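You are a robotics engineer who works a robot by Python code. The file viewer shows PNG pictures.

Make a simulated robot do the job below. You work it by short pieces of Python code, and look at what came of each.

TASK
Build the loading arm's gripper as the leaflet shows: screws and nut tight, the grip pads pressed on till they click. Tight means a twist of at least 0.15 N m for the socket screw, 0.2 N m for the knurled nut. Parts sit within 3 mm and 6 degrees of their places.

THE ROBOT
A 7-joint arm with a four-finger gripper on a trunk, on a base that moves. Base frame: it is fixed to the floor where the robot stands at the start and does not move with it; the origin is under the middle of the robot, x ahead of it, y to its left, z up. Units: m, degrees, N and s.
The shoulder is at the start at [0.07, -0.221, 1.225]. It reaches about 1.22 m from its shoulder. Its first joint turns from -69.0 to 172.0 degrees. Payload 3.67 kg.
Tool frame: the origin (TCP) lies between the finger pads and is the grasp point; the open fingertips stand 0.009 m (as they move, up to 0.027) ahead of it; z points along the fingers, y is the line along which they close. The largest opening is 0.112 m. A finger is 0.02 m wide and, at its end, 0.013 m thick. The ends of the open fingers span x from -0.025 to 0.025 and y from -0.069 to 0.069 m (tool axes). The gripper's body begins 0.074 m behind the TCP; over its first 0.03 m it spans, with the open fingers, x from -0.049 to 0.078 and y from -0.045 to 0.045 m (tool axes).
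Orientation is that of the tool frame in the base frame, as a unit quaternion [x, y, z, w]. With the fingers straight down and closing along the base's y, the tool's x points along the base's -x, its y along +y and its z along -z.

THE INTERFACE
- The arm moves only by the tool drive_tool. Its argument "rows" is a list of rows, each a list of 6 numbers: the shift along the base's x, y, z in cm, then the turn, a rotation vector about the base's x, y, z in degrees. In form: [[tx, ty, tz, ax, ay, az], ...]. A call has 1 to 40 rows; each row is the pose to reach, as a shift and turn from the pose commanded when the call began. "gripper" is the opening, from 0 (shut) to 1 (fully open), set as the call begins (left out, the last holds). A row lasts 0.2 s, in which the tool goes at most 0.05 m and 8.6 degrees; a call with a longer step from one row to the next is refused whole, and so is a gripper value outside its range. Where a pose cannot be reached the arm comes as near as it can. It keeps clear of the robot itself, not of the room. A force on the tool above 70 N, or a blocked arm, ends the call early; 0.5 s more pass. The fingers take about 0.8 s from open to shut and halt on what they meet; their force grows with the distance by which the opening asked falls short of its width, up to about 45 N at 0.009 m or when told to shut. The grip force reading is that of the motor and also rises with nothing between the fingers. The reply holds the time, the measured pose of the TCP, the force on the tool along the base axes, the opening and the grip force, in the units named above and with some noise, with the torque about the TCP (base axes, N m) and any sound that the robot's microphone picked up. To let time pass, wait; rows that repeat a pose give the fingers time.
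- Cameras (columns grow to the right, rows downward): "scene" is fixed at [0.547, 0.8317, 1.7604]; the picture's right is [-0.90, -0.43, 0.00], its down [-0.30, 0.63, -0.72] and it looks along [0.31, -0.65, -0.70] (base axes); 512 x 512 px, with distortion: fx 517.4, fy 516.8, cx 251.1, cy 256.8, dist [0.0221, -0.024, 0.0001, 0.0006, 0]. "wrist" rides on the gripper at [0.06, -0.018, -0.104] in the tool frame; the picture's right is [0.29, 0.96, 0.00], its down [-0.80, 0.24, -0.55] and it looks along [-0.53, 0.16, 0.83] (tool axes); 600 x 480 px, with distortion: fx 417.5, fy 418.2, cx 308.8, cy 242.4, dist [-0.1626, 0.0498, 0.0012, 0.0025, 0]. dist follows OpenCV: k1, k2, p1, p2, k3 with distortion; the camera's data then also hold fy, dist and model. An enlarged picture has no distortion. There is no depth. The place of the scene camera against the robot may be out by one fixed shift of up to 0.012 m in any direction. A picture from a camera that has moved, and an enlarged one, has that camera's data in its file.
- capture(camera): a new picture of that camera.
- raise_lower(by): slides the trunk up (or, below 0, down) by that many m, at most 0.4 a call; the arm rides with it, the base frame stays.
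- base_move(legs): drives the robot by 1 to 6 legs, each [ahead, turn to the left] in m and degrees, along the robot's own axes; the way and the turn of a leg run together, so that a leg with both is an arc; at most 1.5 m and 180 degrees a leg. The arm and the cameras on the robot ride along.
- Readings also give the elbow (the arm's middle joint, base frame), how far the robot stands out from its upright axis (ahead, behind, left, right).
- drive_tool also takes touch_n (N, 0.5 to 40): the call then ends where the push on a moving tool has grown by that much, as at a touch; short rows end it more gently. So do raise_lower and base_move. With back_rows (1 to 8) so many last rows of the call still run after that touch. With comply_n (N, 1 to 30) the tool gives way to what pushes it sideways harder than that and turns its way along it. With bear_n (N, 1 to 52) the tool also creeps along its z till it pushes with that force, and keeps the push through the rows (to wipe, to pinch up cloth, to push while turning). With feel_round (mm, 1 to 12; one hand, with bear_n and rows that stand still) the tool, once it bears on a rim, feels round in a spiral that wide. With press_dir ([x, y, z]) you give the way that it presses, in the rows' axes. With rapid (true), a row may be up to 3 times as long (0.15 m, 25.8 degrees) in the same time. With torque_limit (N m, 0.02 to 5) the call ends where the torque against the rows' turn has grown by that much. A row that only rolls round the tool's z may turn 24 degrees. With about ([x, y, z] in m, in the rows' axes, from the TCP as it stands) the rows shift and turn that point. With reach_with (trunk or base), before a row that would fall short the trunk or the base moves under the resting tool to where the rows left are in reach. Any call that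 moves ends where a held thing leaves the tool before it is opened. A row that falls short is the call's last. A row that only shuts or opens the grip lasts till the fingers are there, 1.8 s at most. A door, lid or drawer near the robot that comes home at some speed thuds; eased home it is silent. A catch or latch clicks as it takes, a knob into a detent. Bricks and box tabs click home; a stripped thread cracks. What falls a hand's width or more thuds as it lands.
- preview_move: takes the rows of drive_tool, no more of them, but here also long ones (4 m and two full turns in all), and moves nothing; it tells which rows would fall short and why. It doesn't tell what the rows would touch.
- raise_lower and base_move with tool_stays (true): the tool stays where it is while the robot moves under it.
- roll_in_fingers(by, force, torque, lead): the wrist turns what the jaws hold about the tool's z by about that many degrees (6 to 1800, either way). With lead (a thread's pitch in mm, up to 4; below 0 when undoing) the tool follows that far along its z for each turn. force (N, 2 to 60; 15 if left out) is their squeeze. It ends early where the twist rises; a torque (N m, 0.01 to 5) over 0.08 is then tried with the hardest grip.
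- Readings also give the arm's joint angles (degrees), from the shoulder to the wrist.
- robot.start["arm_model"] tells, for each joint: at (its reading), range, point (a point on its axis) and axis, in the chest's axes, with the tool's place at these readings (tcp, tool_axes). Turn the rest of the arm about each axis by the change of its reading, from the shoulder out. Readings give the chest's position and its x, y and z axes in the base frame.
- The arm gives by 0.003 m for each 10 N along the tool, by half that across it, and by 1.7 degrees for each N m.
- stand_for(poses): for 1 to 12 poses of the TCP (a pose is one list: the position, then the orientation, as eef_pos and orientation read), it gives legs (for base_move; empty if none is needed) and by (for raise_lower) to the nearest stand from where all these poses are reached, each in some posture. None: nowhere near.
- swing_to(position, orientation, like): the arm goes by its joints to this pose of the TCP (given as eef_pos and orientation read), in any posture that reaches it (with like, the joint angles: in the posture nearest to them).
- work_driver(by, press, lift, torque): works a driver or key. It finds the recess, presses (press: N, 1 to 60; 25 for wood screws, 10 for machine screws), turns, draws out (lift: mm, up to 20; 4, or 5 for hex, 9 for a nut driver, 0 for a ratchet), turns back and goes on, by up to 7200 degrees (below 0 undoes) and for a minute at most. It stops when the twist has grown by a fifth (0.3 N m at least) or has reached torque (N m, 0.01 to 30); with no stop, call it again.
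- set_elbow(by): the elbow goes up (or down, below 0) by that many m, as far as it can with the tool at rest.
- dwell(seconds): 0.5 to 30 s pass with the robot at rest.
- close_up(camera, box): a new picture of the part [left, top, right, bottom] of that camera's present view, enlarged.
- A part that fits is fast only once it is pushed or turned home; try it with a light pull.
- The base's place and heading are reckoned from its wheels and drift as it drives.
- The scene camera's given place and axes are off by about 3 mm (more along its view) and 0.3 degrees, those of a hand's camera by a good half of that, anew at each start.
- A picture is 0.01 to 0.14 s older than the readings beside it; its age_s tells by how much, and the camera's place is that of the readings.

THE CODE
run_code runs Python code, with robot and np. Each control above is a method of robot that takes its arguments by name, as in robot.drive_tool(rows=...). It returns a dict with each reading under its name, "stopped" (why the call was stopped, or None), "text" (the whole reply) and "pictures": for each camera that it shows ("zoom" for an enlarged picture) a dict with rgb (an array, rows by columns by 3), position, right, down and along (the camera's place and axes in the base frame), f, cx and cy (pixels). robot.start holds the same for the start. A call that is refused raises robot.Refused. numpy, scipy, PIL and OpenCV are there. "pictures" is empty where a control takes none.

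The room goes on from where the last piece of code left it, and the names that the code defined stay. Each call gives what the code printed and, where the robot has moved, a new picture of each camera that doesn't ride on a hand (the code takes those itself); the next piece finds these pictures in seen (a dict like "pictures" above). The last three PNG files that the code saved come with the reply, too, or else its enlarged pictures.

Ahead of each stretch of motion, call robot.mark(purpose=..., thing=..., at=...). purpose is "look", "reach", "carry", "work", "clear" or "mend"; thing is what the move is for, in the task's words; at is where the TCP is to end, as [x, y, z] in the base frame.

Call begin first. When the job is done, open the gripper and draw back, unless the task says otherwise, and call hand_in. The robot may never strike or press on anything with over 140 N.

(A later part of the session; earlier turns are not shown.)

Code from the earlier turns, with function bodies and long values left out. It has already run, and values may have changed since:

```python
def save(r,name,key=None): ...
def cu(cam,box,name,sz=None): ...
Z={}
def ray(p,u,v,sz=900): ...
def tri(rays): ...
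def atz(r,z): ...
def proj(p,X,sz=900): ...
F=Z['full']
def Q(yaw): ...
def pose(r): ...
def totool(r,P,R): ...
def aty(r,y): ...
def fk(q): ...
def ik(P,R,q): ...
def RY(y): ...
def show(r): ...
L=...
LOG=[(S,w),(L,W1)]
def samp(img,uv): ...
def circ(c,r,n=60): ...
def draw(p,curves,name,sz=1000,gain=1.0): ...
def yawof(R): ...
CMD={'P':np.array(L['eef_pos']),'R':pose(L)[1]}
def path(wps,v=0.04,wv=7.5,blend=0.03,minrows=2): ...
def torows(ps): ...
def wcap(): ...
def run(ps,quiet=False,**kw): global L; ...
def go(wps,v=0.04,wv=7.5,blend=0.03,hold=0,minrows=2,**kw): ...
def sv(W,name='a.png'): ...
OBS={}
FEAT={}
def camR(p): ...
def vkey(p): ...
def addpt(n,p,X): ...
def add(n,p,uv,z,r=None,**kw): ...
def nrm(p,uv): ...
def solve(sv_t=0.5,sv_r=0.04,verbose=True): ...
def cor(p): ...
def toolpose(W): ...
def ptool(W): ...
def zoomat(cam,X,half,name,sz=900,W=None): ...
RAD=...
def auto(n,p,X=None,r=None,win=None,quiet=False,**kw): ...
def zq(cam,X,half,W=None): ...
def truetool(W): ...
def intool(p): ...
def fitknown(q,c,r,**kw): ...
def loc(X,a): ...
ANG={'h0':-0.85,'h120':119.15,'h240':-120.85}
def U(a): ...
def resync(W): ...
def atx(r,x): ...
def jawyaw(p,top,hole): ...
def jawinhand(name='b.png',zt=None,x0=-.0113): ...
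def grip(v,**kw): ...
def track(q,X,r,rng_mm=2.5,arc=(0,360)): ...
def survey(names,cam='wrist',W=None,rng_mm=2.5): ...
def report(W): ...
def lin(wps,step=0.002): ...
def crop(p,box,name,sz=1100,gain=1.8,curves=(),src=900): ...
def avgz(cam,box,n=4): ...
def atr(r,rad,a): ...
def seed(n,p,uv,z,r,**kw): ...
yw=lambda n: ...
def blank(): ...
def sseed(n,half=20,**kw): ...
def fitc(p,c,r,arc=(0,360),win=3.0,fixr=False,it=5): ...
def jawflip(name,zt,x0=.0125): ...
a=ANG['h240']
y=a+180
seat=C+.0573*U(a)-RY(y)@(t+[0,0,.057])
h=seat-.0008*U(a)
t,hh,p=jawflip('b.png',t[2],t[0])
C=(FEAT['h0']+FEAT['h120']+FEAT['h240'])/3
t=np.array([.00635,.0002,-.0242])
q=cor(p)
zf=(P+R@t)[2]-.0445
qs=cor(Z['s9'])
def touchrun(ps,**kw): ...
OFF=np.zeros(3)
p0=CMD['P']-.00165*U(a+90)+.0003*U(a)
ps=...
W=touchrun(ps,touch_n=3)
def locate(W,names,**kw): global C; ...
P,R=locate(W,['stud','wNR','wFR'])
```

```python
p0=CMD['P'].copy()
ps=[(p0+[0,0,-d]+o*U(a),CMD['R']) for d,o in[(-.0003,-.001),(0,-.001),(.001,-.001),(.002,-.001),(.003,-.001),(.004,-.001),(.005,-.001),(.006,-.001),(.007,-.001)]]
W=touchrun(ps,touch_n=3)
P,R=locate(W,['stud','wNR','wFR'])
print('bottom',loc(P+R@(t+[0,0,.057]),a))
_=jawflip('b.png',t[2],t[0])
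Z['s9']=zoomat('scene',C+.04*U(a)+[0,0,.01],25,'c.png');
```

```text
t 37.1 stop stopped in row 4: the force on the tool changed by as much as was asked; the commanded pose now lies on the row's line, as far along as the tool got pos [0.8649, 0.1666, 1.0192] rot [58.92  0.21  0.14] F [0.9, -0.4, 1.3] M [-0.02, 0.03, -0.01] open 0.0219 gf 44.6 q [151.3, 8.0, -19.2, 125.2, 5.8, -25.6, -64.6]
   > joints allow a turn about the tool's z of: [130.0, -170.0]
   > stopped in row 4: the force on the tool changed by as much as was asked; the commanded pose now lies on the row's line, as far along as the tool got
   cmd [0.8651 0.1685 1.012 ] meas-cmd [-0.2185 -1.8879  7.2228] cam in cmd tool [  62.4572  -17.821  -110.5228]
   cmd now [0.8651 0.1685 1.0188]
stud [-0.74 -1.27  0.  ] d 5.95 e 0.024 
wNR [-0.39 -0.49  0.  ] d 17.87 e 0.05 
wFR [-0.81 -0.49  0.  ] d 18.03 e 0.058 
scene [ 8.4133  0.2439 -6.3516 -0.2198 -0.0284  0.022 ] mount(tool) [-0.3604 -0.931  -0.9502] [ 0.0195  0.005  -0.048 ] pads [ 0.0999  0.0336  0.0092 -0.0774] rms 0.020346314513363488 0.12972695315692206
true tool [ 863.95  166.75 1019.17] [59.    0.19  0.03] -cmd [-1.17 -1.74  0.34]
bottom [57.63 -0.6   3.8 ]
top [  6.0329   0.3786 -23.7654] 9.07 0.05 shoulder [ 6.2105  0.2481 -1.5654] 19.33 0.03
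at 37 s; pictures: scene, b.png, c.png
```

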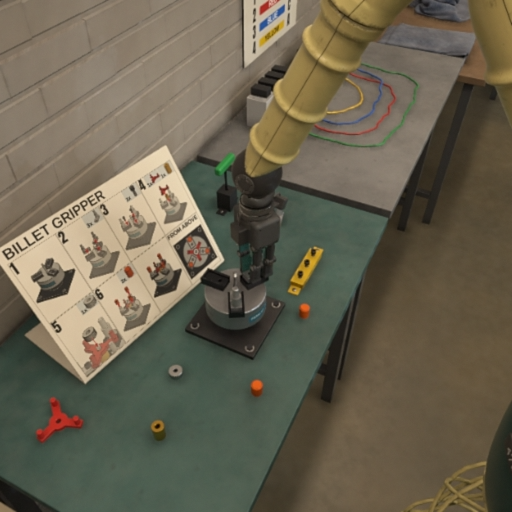

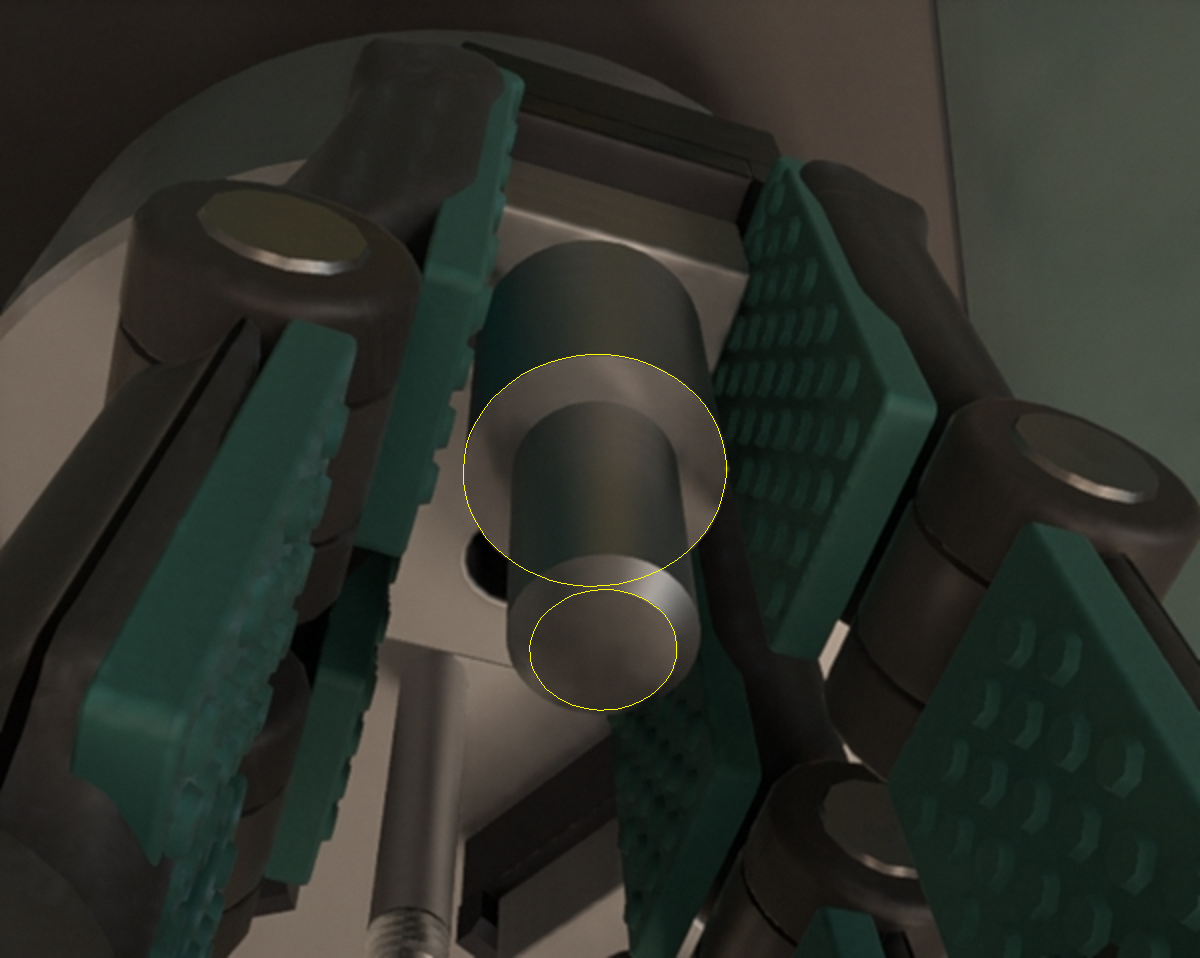

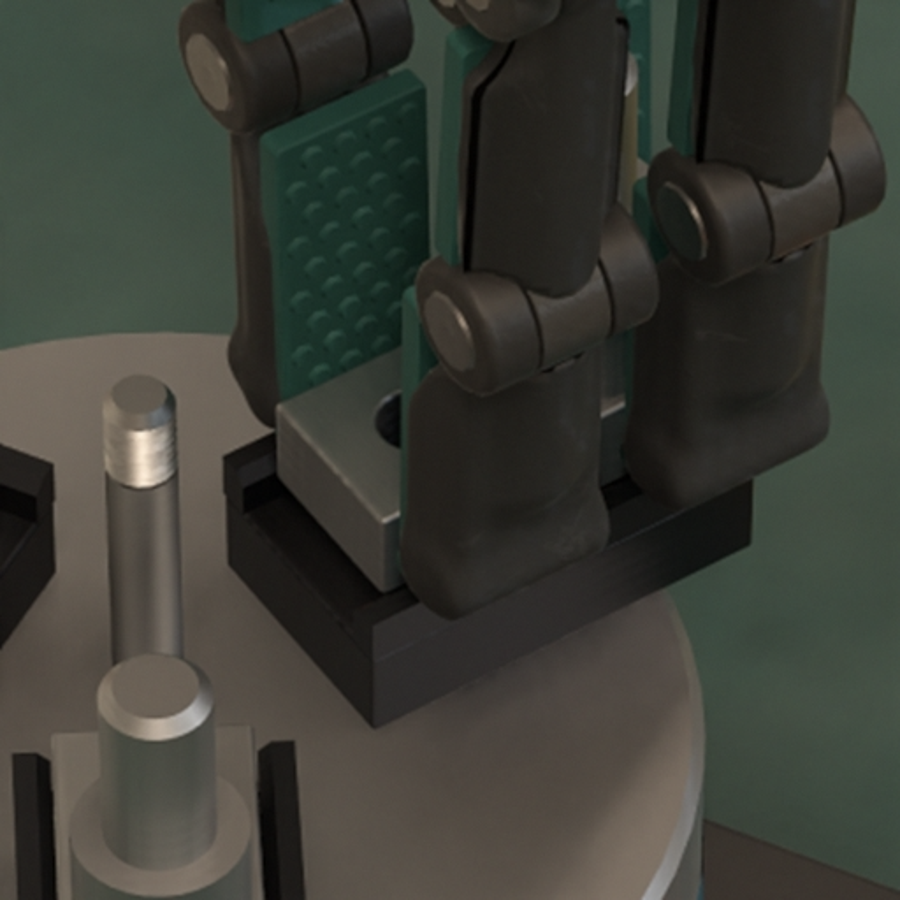

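```python
pw=cor(avgz('wrist',[280,85,390,173],1));draw(pw,[],'b.png',1200,1.8)
u,v=proj(cor(F),C+.022*U(a)+[0,0,.005],None)[0]
ps_=cor(avgz('scene',[int(u-9),int(v-9),int(u+9),int(v+9)],1));draw(ps_,[],'a.png',1100,1.8)
```

```text
at 37 s; pictures: b.png, a.png
```

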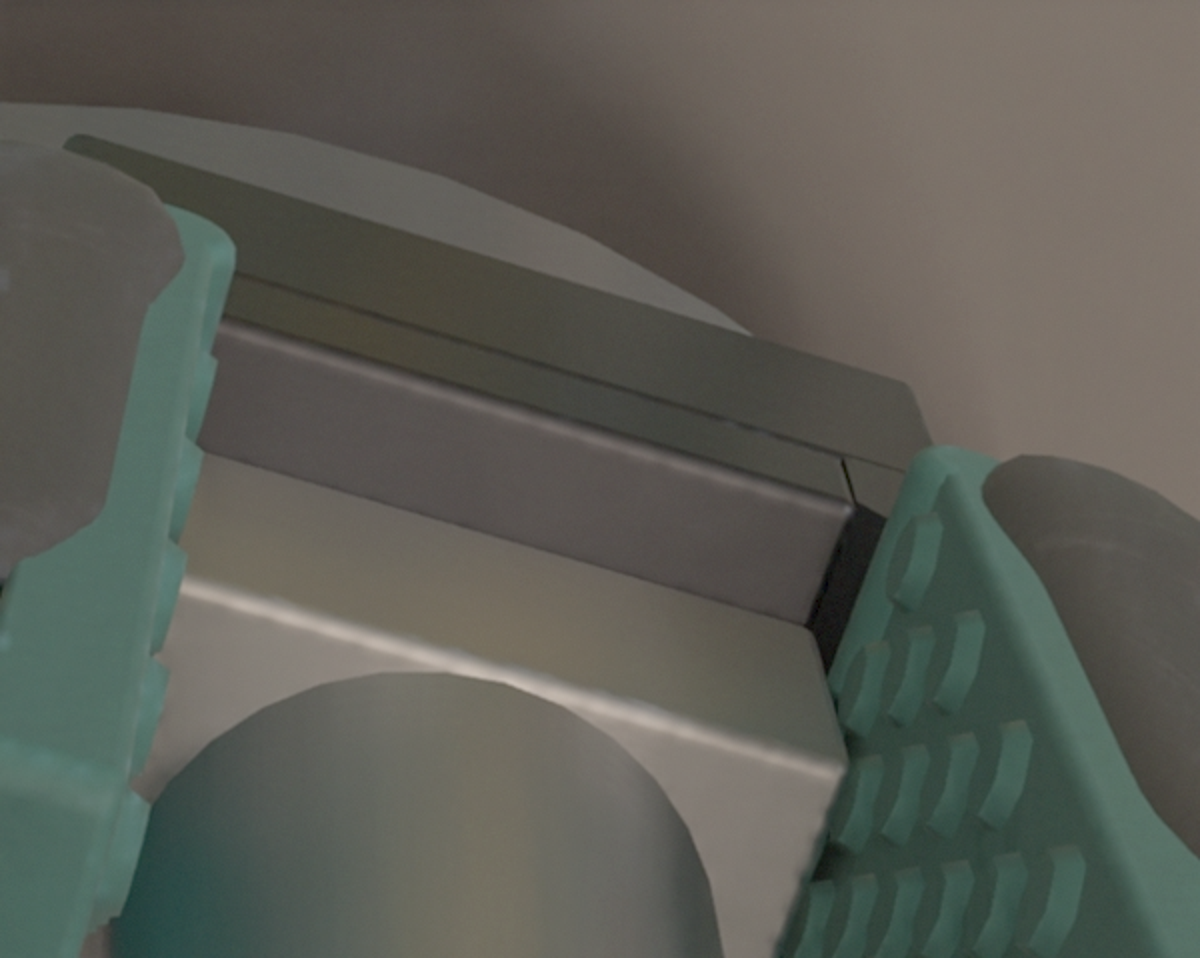

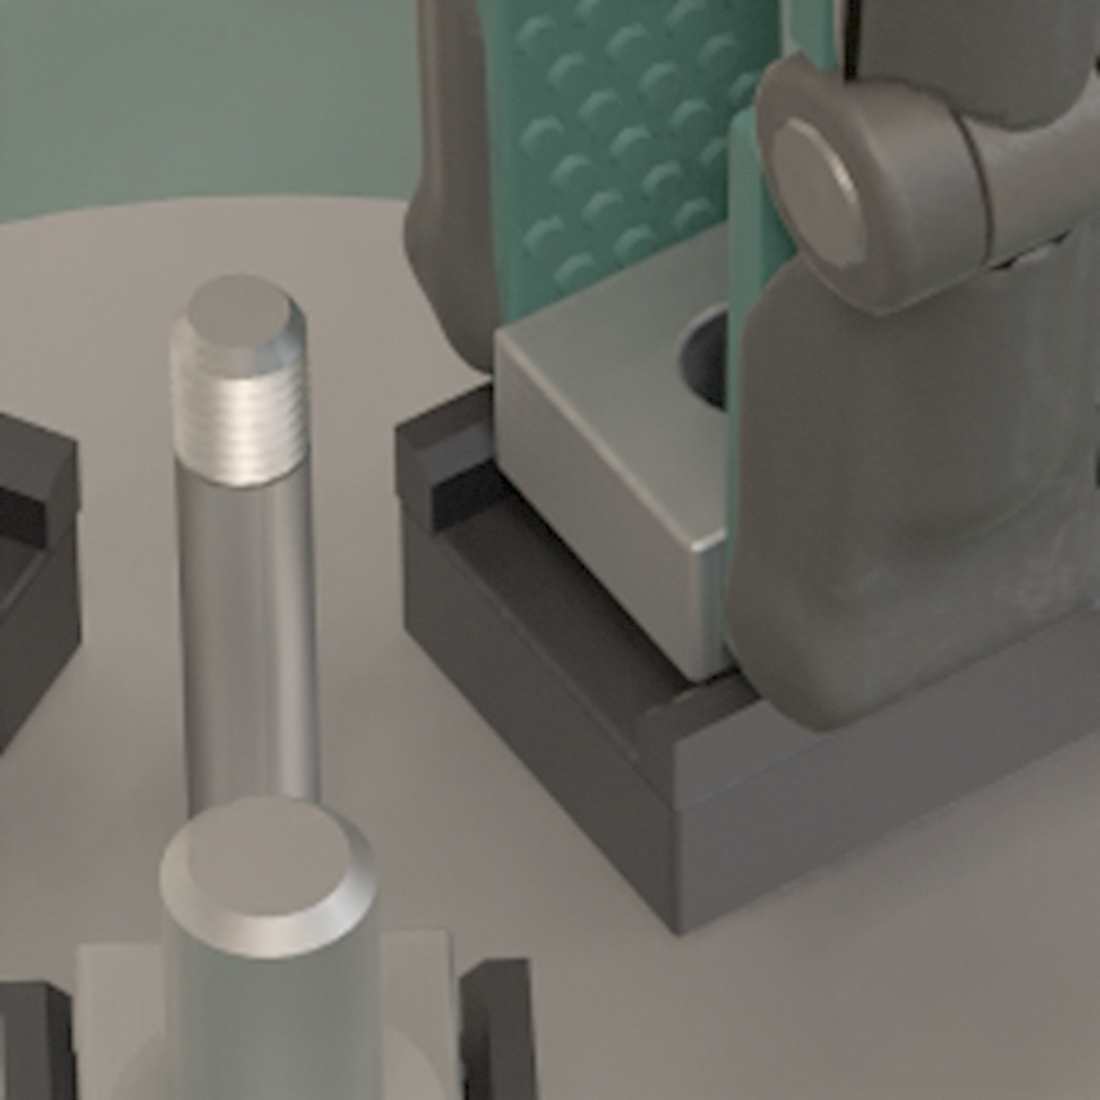

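```python
p0=CMD['P']+.0005*U(a+90)
ps=[(p0+[0,0,-d]+o*U(a),CMD['R']) for d,o in[(-.001,-.001),(-.0005,-.0013),(.001,-.0013),(.002,-.0011),(.003,-.0008),(.004,-.0007),(.005,-.0007),(.006,-.0007),(.007,-.0007)]]
W=touchrun(ps,touch_n=3)
P,R=locate(W,['stud','wNR','wFR'])
print('bottom',loc(P+R@(t+[0,0,.057]),a))
pw=cor(avgz('wrist',[280,85,390,173],1));draw(pw,[],'b.png',1200,1.8)
ps_=cor(avgz('scene',[int(u-9),int(v-9),int(u+9),int(v+9)],1));draw(ps_,[],'a.png',1100,1.8)
```

```text
t 38.9 stop stopped in row 7: the force on the tool changed by as much as was asked; the commanded pose now lies on the row's line, as far along as the tool got pos [0.8645, 0.1689, 1.0164] rot [58.92  0.21  0.14] F [0.2, -0.3, 0.8] M [0.01, -0.11, 0.02] open 0.0219 gf 44.7 q [151.1, 8.0, -19.0, 125.0, 5.8, -25.4, -64.4]
   > joints allow a turn about the tool's z of: [130.0, -170.0]
   > stopped in row 7: the force on the tool changed by as much as was asked; the commanded pose now lies on the row's line, as far along as the tool got
   cmd [0.8659 0.1688 1.0118] meas-cmd [-1.4067  0.0676  4.565 ] cam in cmd tool [  60.2246  -17.5537 -108.765 ]
   cmd now [0.8661 0.1691 1.0165]
stud [-0.21 -0.89  0.  ] d 5.96 e 0.024 
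wNR [ 0.33 -0.21  0.  ] d 17.88 e 0.05 
wFR [-0.08 -0.06  0.  ] d 17.97 e 0.059 
scene [ 8.2549  0.4541 -6.3071 -0.2156 -0.0322  0.0252] mount(tool) [-0.3517 -0.936  -0.9558] [ 0.0174  0.006  -0.0478] pads [ 0.1037  0.0339  0.0116 -0.0782] rms 0.020232026405602968 0.1297825446810393
true tool [ 865.35  168.92 1017.34] [59.03  0.09  0.04] -cmd [-0.72 -0.17  0.82]
bottom [55.04 -0.49  2.09]
at 39 s; pictures: scene, b.png, a.png
```

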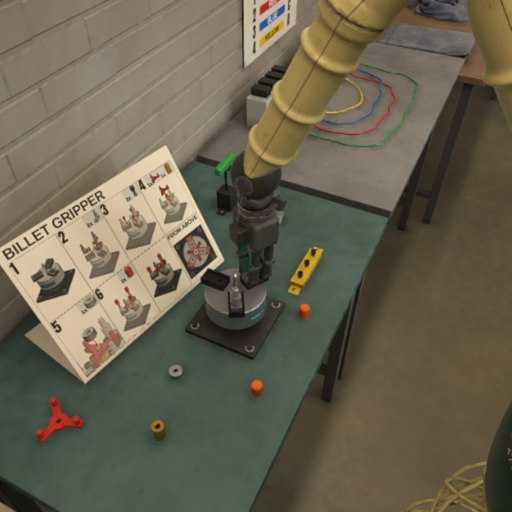

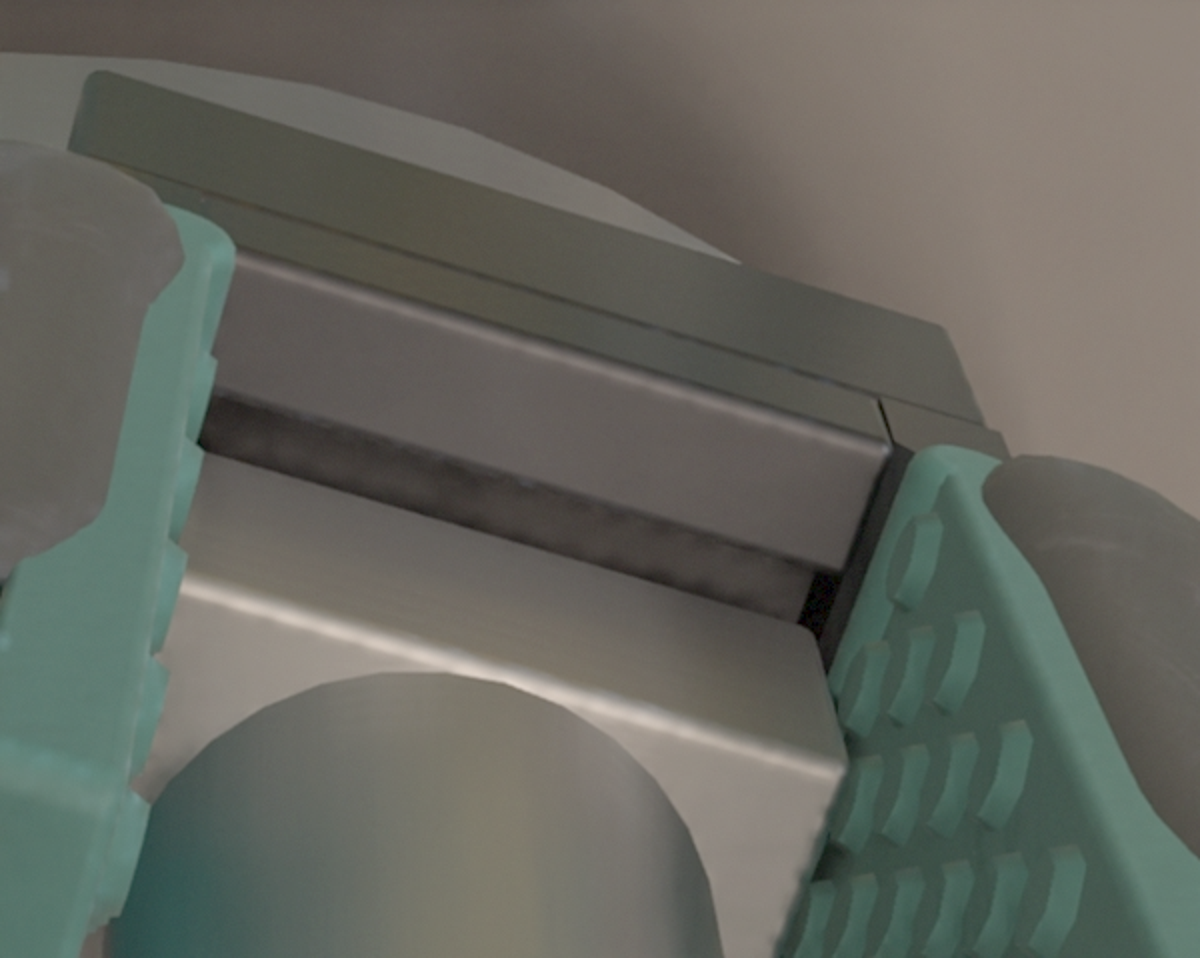

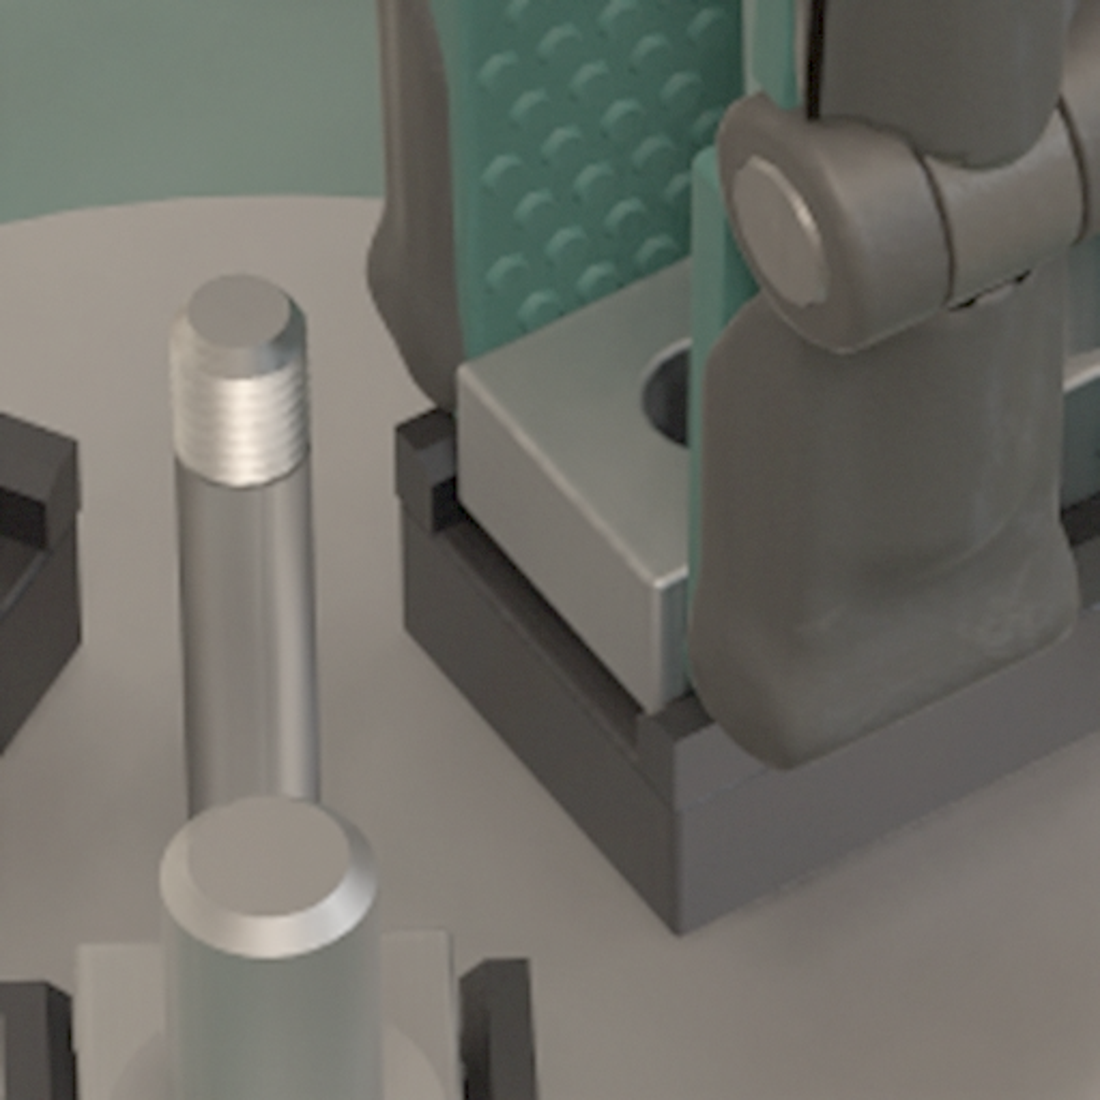

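```python
p0=CMD['P']+[0,0,.0002]
W=run([(p0+o*U(a),CMD['R']) for o in(.0012,.0024,.0033)])
P,R=locate(W,['stud','wNR','wFR']);b=loc(P+R@(t+[0,0,.057]),a);print('bottom',b)
if b[0]>56.9:
    robot.mark(purpose='clear',thing='second gripper finger (jaw with post)',at=list(CMD['P']+[0,0,.07]))
    W=grip(0.3)
    P,R=locate(W,['stud','wNR','wFR'])
    t2,_,_=jawflip('b.png',-.022,.006);print(loc(P+R@t2,a))
ps_=cor(avgz('scene',[int(u-9),int(v-9),int(u+9),int(v+9)],1));draw(ps_,[],'a.png',1100,1.8)
```

```text
t 39.5 stop None pos [0.8635, 0.1677, 1.0167] rot [58.98 -0.2   0.11] F [3.4, 2.9, -0.3] M [0.1, -0.11, -0.01] open 0.0219 gf 44.7 q [151.4, 8.2, -19.2, 125.4, 5.7, -25.0, -64.6]
   > joints allow a turn about the tool's z of: [130.0, -170.0]
   cmd [0.8644 0.1663 1.0167] meas-cmd [-0.8702  1.4399 -0.0142] cam in cmd tool [  59.3583  -18.477  -104.7858]
stud [ 1.61 -0.35  0.  ] d 6.02 e 0.026 
wNR [ 1.86 -0.24  0.  ] d 17.93 e 0.055 
wFR [ 1.9  -0.18  0.  ] d 18.09 e 0.056 
scene [ 8.2002  0.6237 -6.1809 -0.2114 -0.0375  0.0304] mount(tool) [-0.3326 -0.9343 -0.9808] [ 0.0165  0.0044 -0.0498] pads [ 0.1153  0.0341  0.0205 -0.0802] rms 0.019880830415971867 0.13033977535643854
true tool [ 864.22  166.92 1017.83] [59.02 -0.15  0.14] -cmd [-0.15  0.66  1.11]
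bottom [57.28 -0.48  2.59]
t 40.6 stop None pos [0.8649, 0.1668, 1.0181] rot [59.08  0.01  0.26] F [-0.3, 0.4, 0.4] M [0.01, -0.02, 0.02] open 0.0336 gf 0.1 q [151.4, 8.4, -19.2, 125.4, 5.6, -25.0, -64.6]
   > mean force: [0.1, 0.52, -0.14]
   > joints allow a turn about the tool's z of: [130.0, -170.0]
   cmd [0.8644 0.1663 1.0167] meas-cmd [0.5298 0.5399 1.3858] cam in cmd tool [  61.001   -17.4762 -105.2858]
stud [0.31 0.8  0.  ] d 6.06 e 0.027 
wNR [0.22 0.36 0.  ] d 17.98 e 0.055 
wFR [0.51 0.44 0.  ] d 17.99 e 0.06 
scene [ 8.2535  0.4842 -6.2331 -0.2137 -0.0391  0.0314] mount(tool) [-0.3321 -0.9323 -0.9852] [ 0.0174  0.0036 -0.0492] pads [ 0.1166  0.0338  0.0212 -0.0804] rms 0.01940003740105768 0.13033938063421677
true tool [ 863.83  165.87 1017.99] [59.02 -0.15  0.29] -cmd [-0.54 -0.39  1.27]
top [  6.7876  -1.0047 -23.259 ] 9.26 1.0 shoulder [ 6.7606 -0.8617 -1.059 ] 18.71 0.03
[59.09  0.91 58.72]
at 41 s; pictures: scene, b.png, a.png
```

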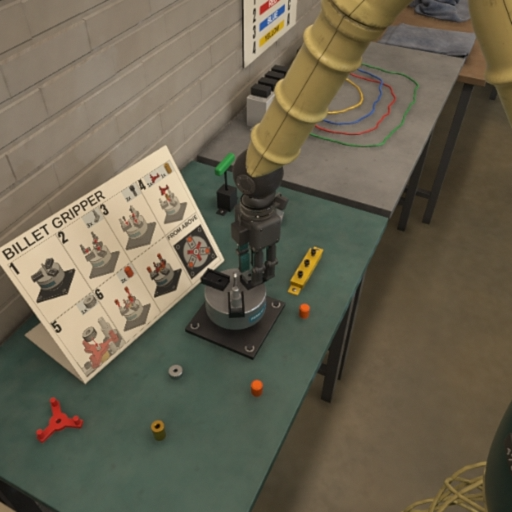

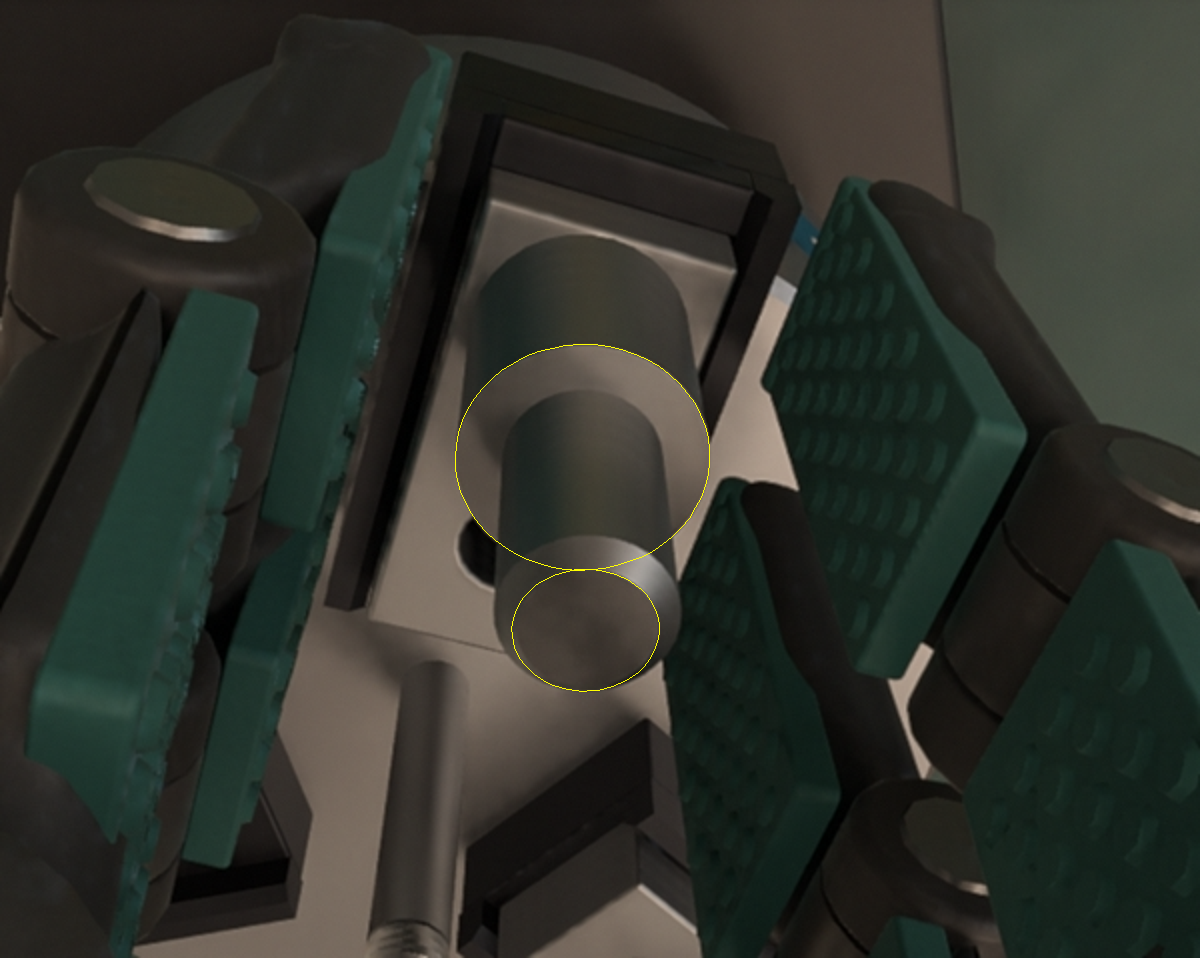

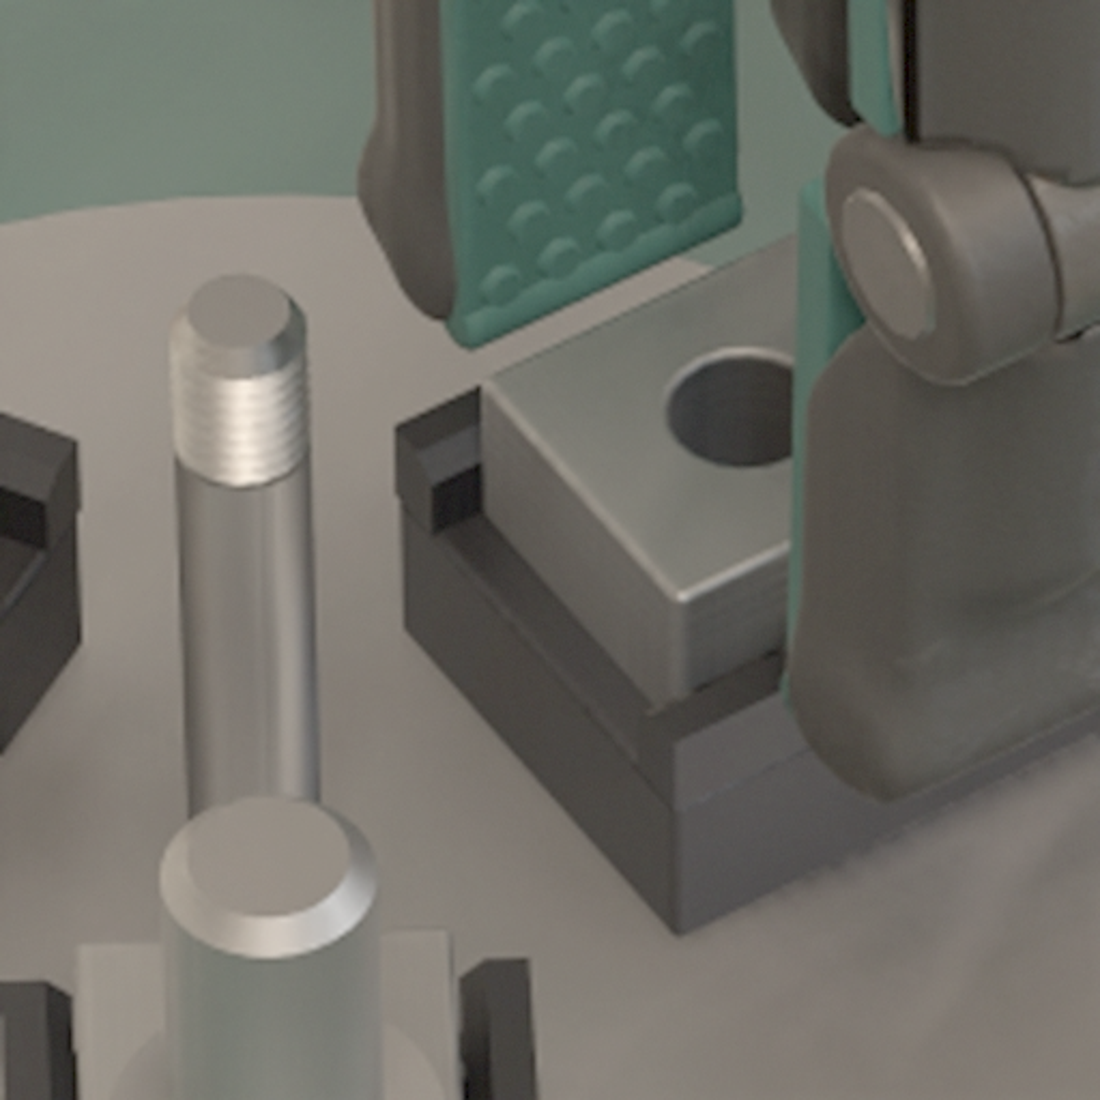

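```python
q=cor(F)
def sray(n): q=cor(F);o=OBS[('S',n)];return (q['position'],o[0]*q['right']+o[1]*q['down']+q['along'])
FEAT['Bhole']=atz(sray('Bhole'),FEAT['Btop'][2]-.0445);print(FEAT['Btop'],FEAT['Bhole'],yw('B'))
g=(FEAT['Btop']+FEAT['Bhole'])/2;g[2]=.9112;yb=yw('B')
robot.mark(purpose='reach',thing='third gripper finger (jaw with post)',at=list(g))
W=go([(CMD['P']+[0,0,.075],52),([0.925,-0.06,1.06],yb+20),(g+[0,0,.07],yb),(g,yb)],blend=.03,gripper=.36,wv=8.2,hold=1);ptool(W)
t,hh,p=jawinhand('a.png',-.024)
```

```text
[ 0.9427 -0.139   0.9364] [ 0.9377 -0.1178  0.8919] -76.88971693409074
t 45.4 stop None pos [0.9399, -0.1289, 0.9106] rot [-76.93   0.16  -0.02] F [-0.4, 0.2, -0.2] M [0.01, 0.01, 0.01] open 0.0402 gf 0.0 q [126.0, 16.5, -47.6, 103.4, 50.7, -38.6, 11.2]
   > joints allow a turn about the tool's z of: [170.0, -270.0]
   cmd [ 0.9402 -0.1284  0.9112] meas-cmd [-0.2778 -0.4975 -0.6   ] cam in cmd tool [  59.5856  -18.6484 -104.2   ]
   tool by cam [ 939.4 -129.2  911.5] [-76.95   0.1   -0.11] -cmd [-0.8 -0.8  0.3]
top [ -9.515   -0.0166 -24.    ] 8.95 0.03 hole [12.0386  0.0425 20.5   ] 9.44 0.06 yaw 0.15706490777038928
at 45 s; pictures: scene, a.png
```

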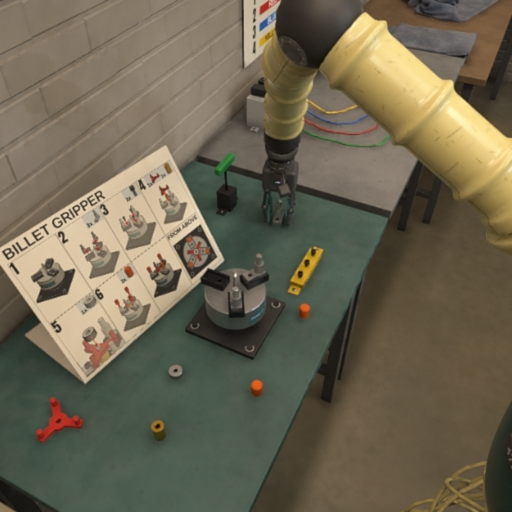

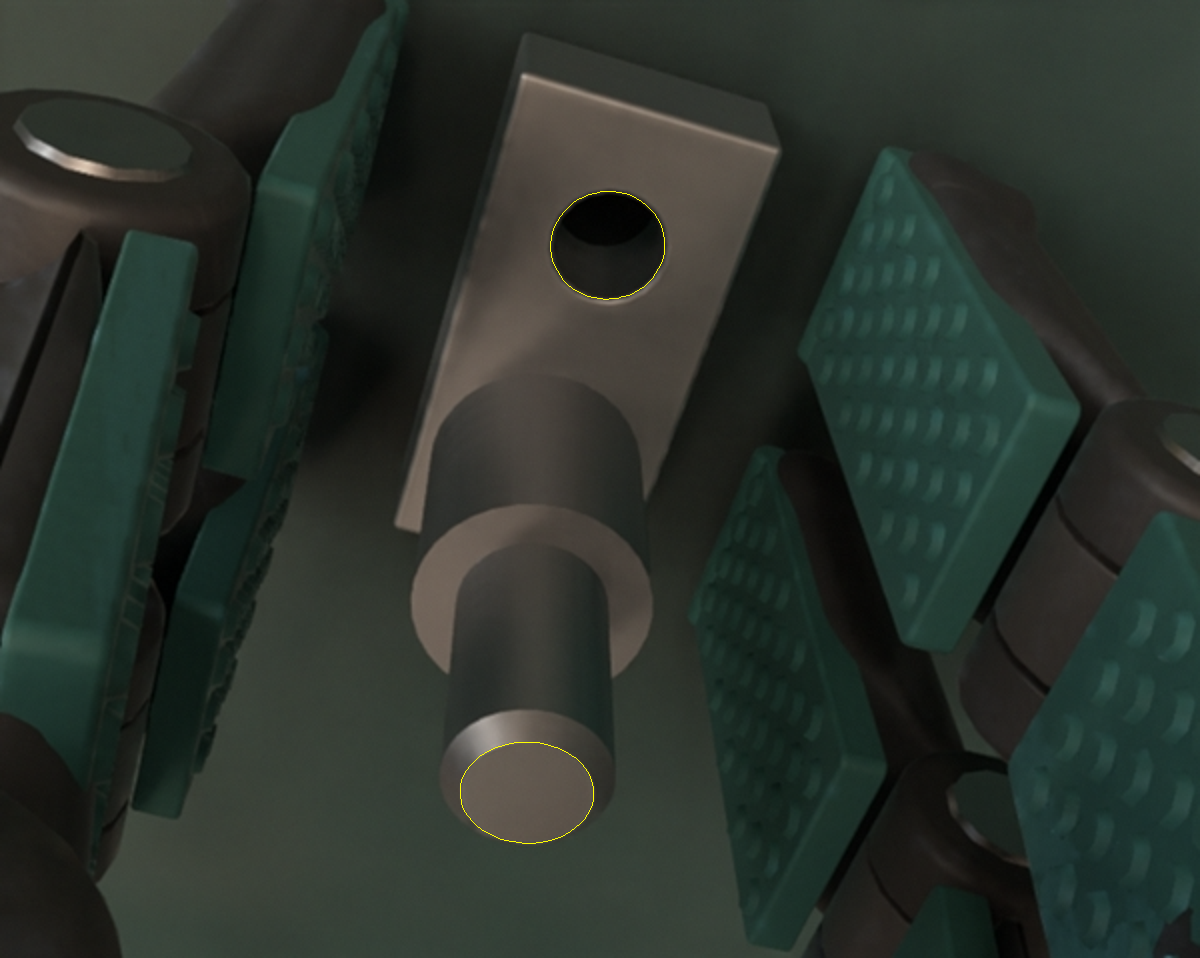

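```python
W=run([(CMD['P']-[0,0,.0013],CMD['R'])],quiet=True)
W=grip(0);t,hh,p=jawinhand('a.png',-.024,-.0105)
assert abs(L['opening']-.022)<.001
a=ANG['h0'];y=a
seat=C+.0573*U(a)-RY(y)@(t+[0,0,.057])
robot.mark(purpose='carry',thing='third gripper finger (jaw with post)',at=list(seat))
h=seat-.0022*U(a)
W=go([(CMD['P']+[0,0,.11],yb+10),(h+[.005,-.03,.04],y-3),(h+[0,0,.012],y)],blend=.04,v=.038,hold=1);ptool(W);sv(W)
t,hh,p=jawinhand('b.png',-.024,-.0105)
Z['s9']=zoomat('scene',C+.05*U(a)+[0,0,.02],30,'c.png');
```

```text
t 46.5 stop None pos [0.9395, -0.1281, 0.9115] rot [-76.93   0.16  -0.02] F [-0.6, -1.2, 1.6] M [-0.04, -0.04, 0.0] open 0.0219 gf 44.6 q [126.0, 16.6, -47.5, 103.4, 50.7, -38.5, 11.1]
   > mean force: [0.21, -0.07, 0.38]
   > joints allow a turn about the tool's z of: [170.0, -270.0]
   cmd [ 0.9402 -0.1284  0.9099] meas-cmd [-0.6778  0.3025  1.6   ] cam in cmd tool [  57.9979  -19.3261 -106.1   ]
top [-10.1287  -0.0337 -24.    ] 9.04 0.03 hole [11.8572 -0.175  20.5   ] 9.44 0.07 yaw -0.3680501037949119
t 50.0 stop None pos [0.9363, 0.2064, 1.0283] rot [-0.92  0.23  0.23] F [1.0, -0.8, -0.7] M [0.0, 0.0, 0.03] open 0.0219 gf 44.4 q [142.9, -5.1, -24.9, 115.2, 32.7, -36.5, -23.8]
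   > joints allow a turn about the tool's z of: [60.0, -230.0]
   cmd [0.9356 0.21   1.0275] meas-cmd [ 0.6781 -3.5798  0.8197] cam in cmd tool [  59.9981  -22.2723 -105.1197]
   tool by cam [ 935.3  205.9 1028.5] [-0.87  0.12  0.13] -cmd [-0.3 -4.1  1. ]
top [-10.148    0.0265 -24.    ] 9.08 0.07 hole [11.9845 -0.1063 20.5   ] 9.57 0.08 yaw -0.3438946761895622
at 50 s; pictures: scene, a.png, b.png, c.png
```

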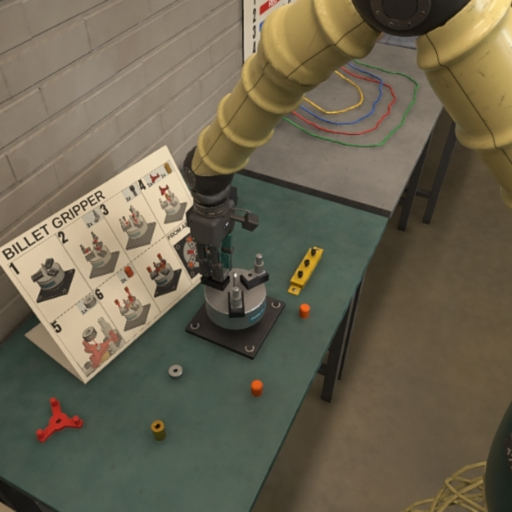

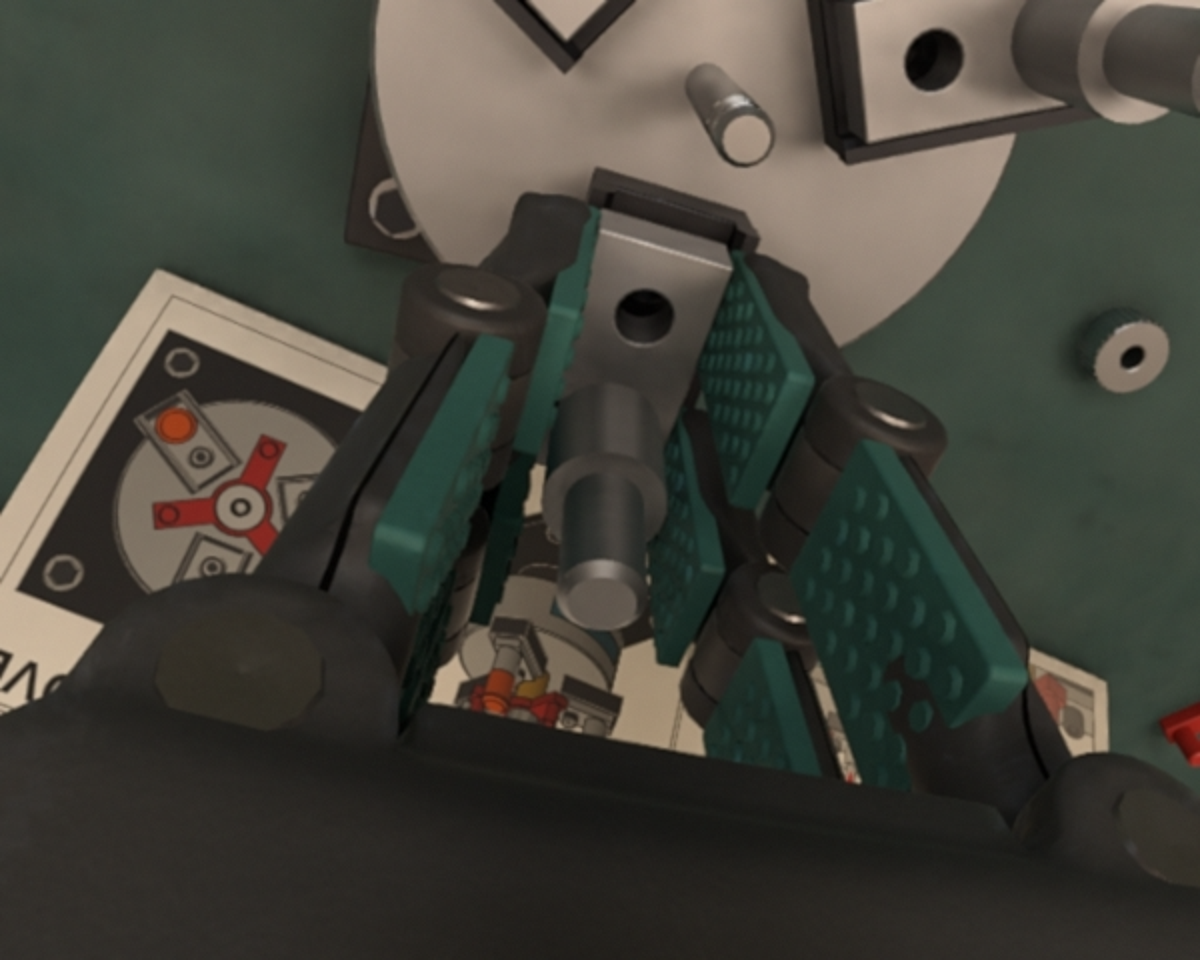

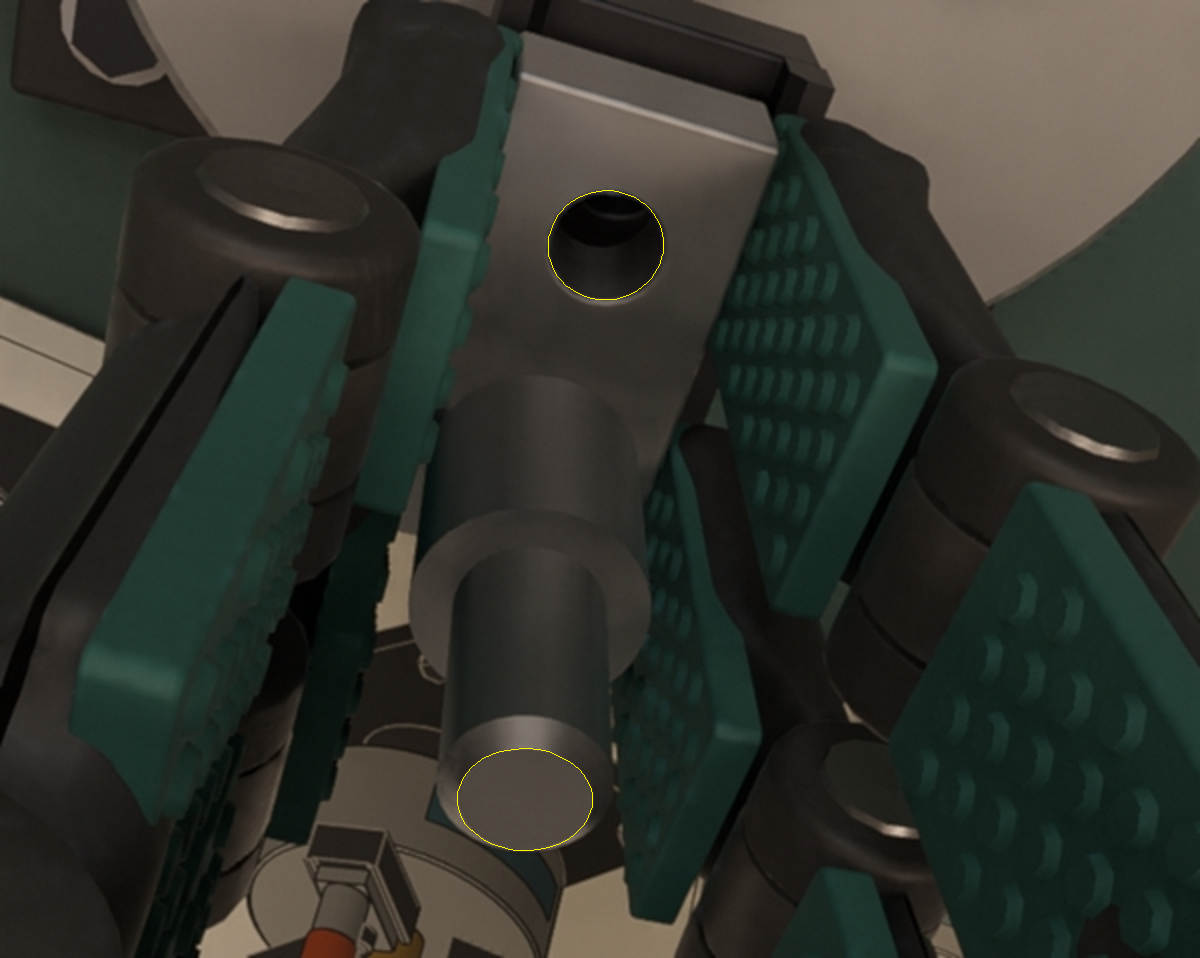

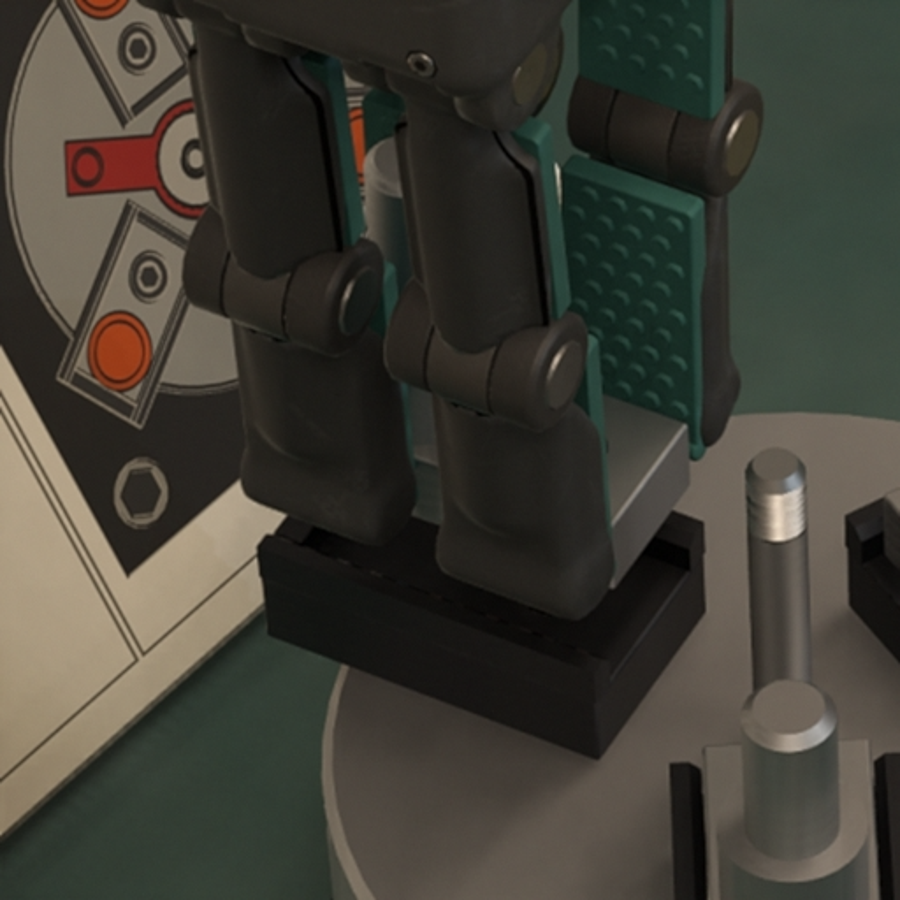

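```python
FEAT['J120']=FEAT['h120']+[0,0,.0125];RAD['J120']=.0048
P,R=locate(W,['stud','nut'],rng_mm=4.5)
t=np.array([-.0103,0,-.0238])
print('bottom',loc(P+R@(t+[0,0,.057]),a))
q=cor(zq('wrist',FEAT['J120'],40,W));c,rr,e=track(q,FEAT['J120'],.0048);print('J120',loc(c,119.15),rr,e)
draw(q,[circ(FEAT['h120'],.0044)],'a.png',1000,1.8)
pw=cor(avgz('wrist',[280,70,390,158],1));draw(pw,[],'b.png',1200,1.8)
print(L['chest position'],LOG[-2][0]['chest position'])
```

```text
stud [-0.26 -1.27  0.  ] d 5.97 e 0.019 
nut [-0.52 -1.58  0.  ] d 25.24 e 0.028 
scene [ 8.3664  0.0643 -6.309  -0.222  -0.0388  0.0325] mount(tool) [-0.2868 -0.9189 -1.0162] [ 0.0101 -0.0032 -0.0405] pads [ 0.1348  0.0356  0.0232 -0.0839] rms 0.019067717262951842 0.13118892090316855
true tool [ 935.55  206.94 1028.84] [-0.89  0.1   0.15] -cmd [-0.07 -3.03  1.36]
bottom [55.23 -2.8  13.08]
J120 [33.95  0.08 12.44] 0.00485520232737792 1.0
[0.1968, 0.3535, 1.2244] [0.1968, 0.3533, 1.2249]
at 50 s; pictures: a.png, b.png
```

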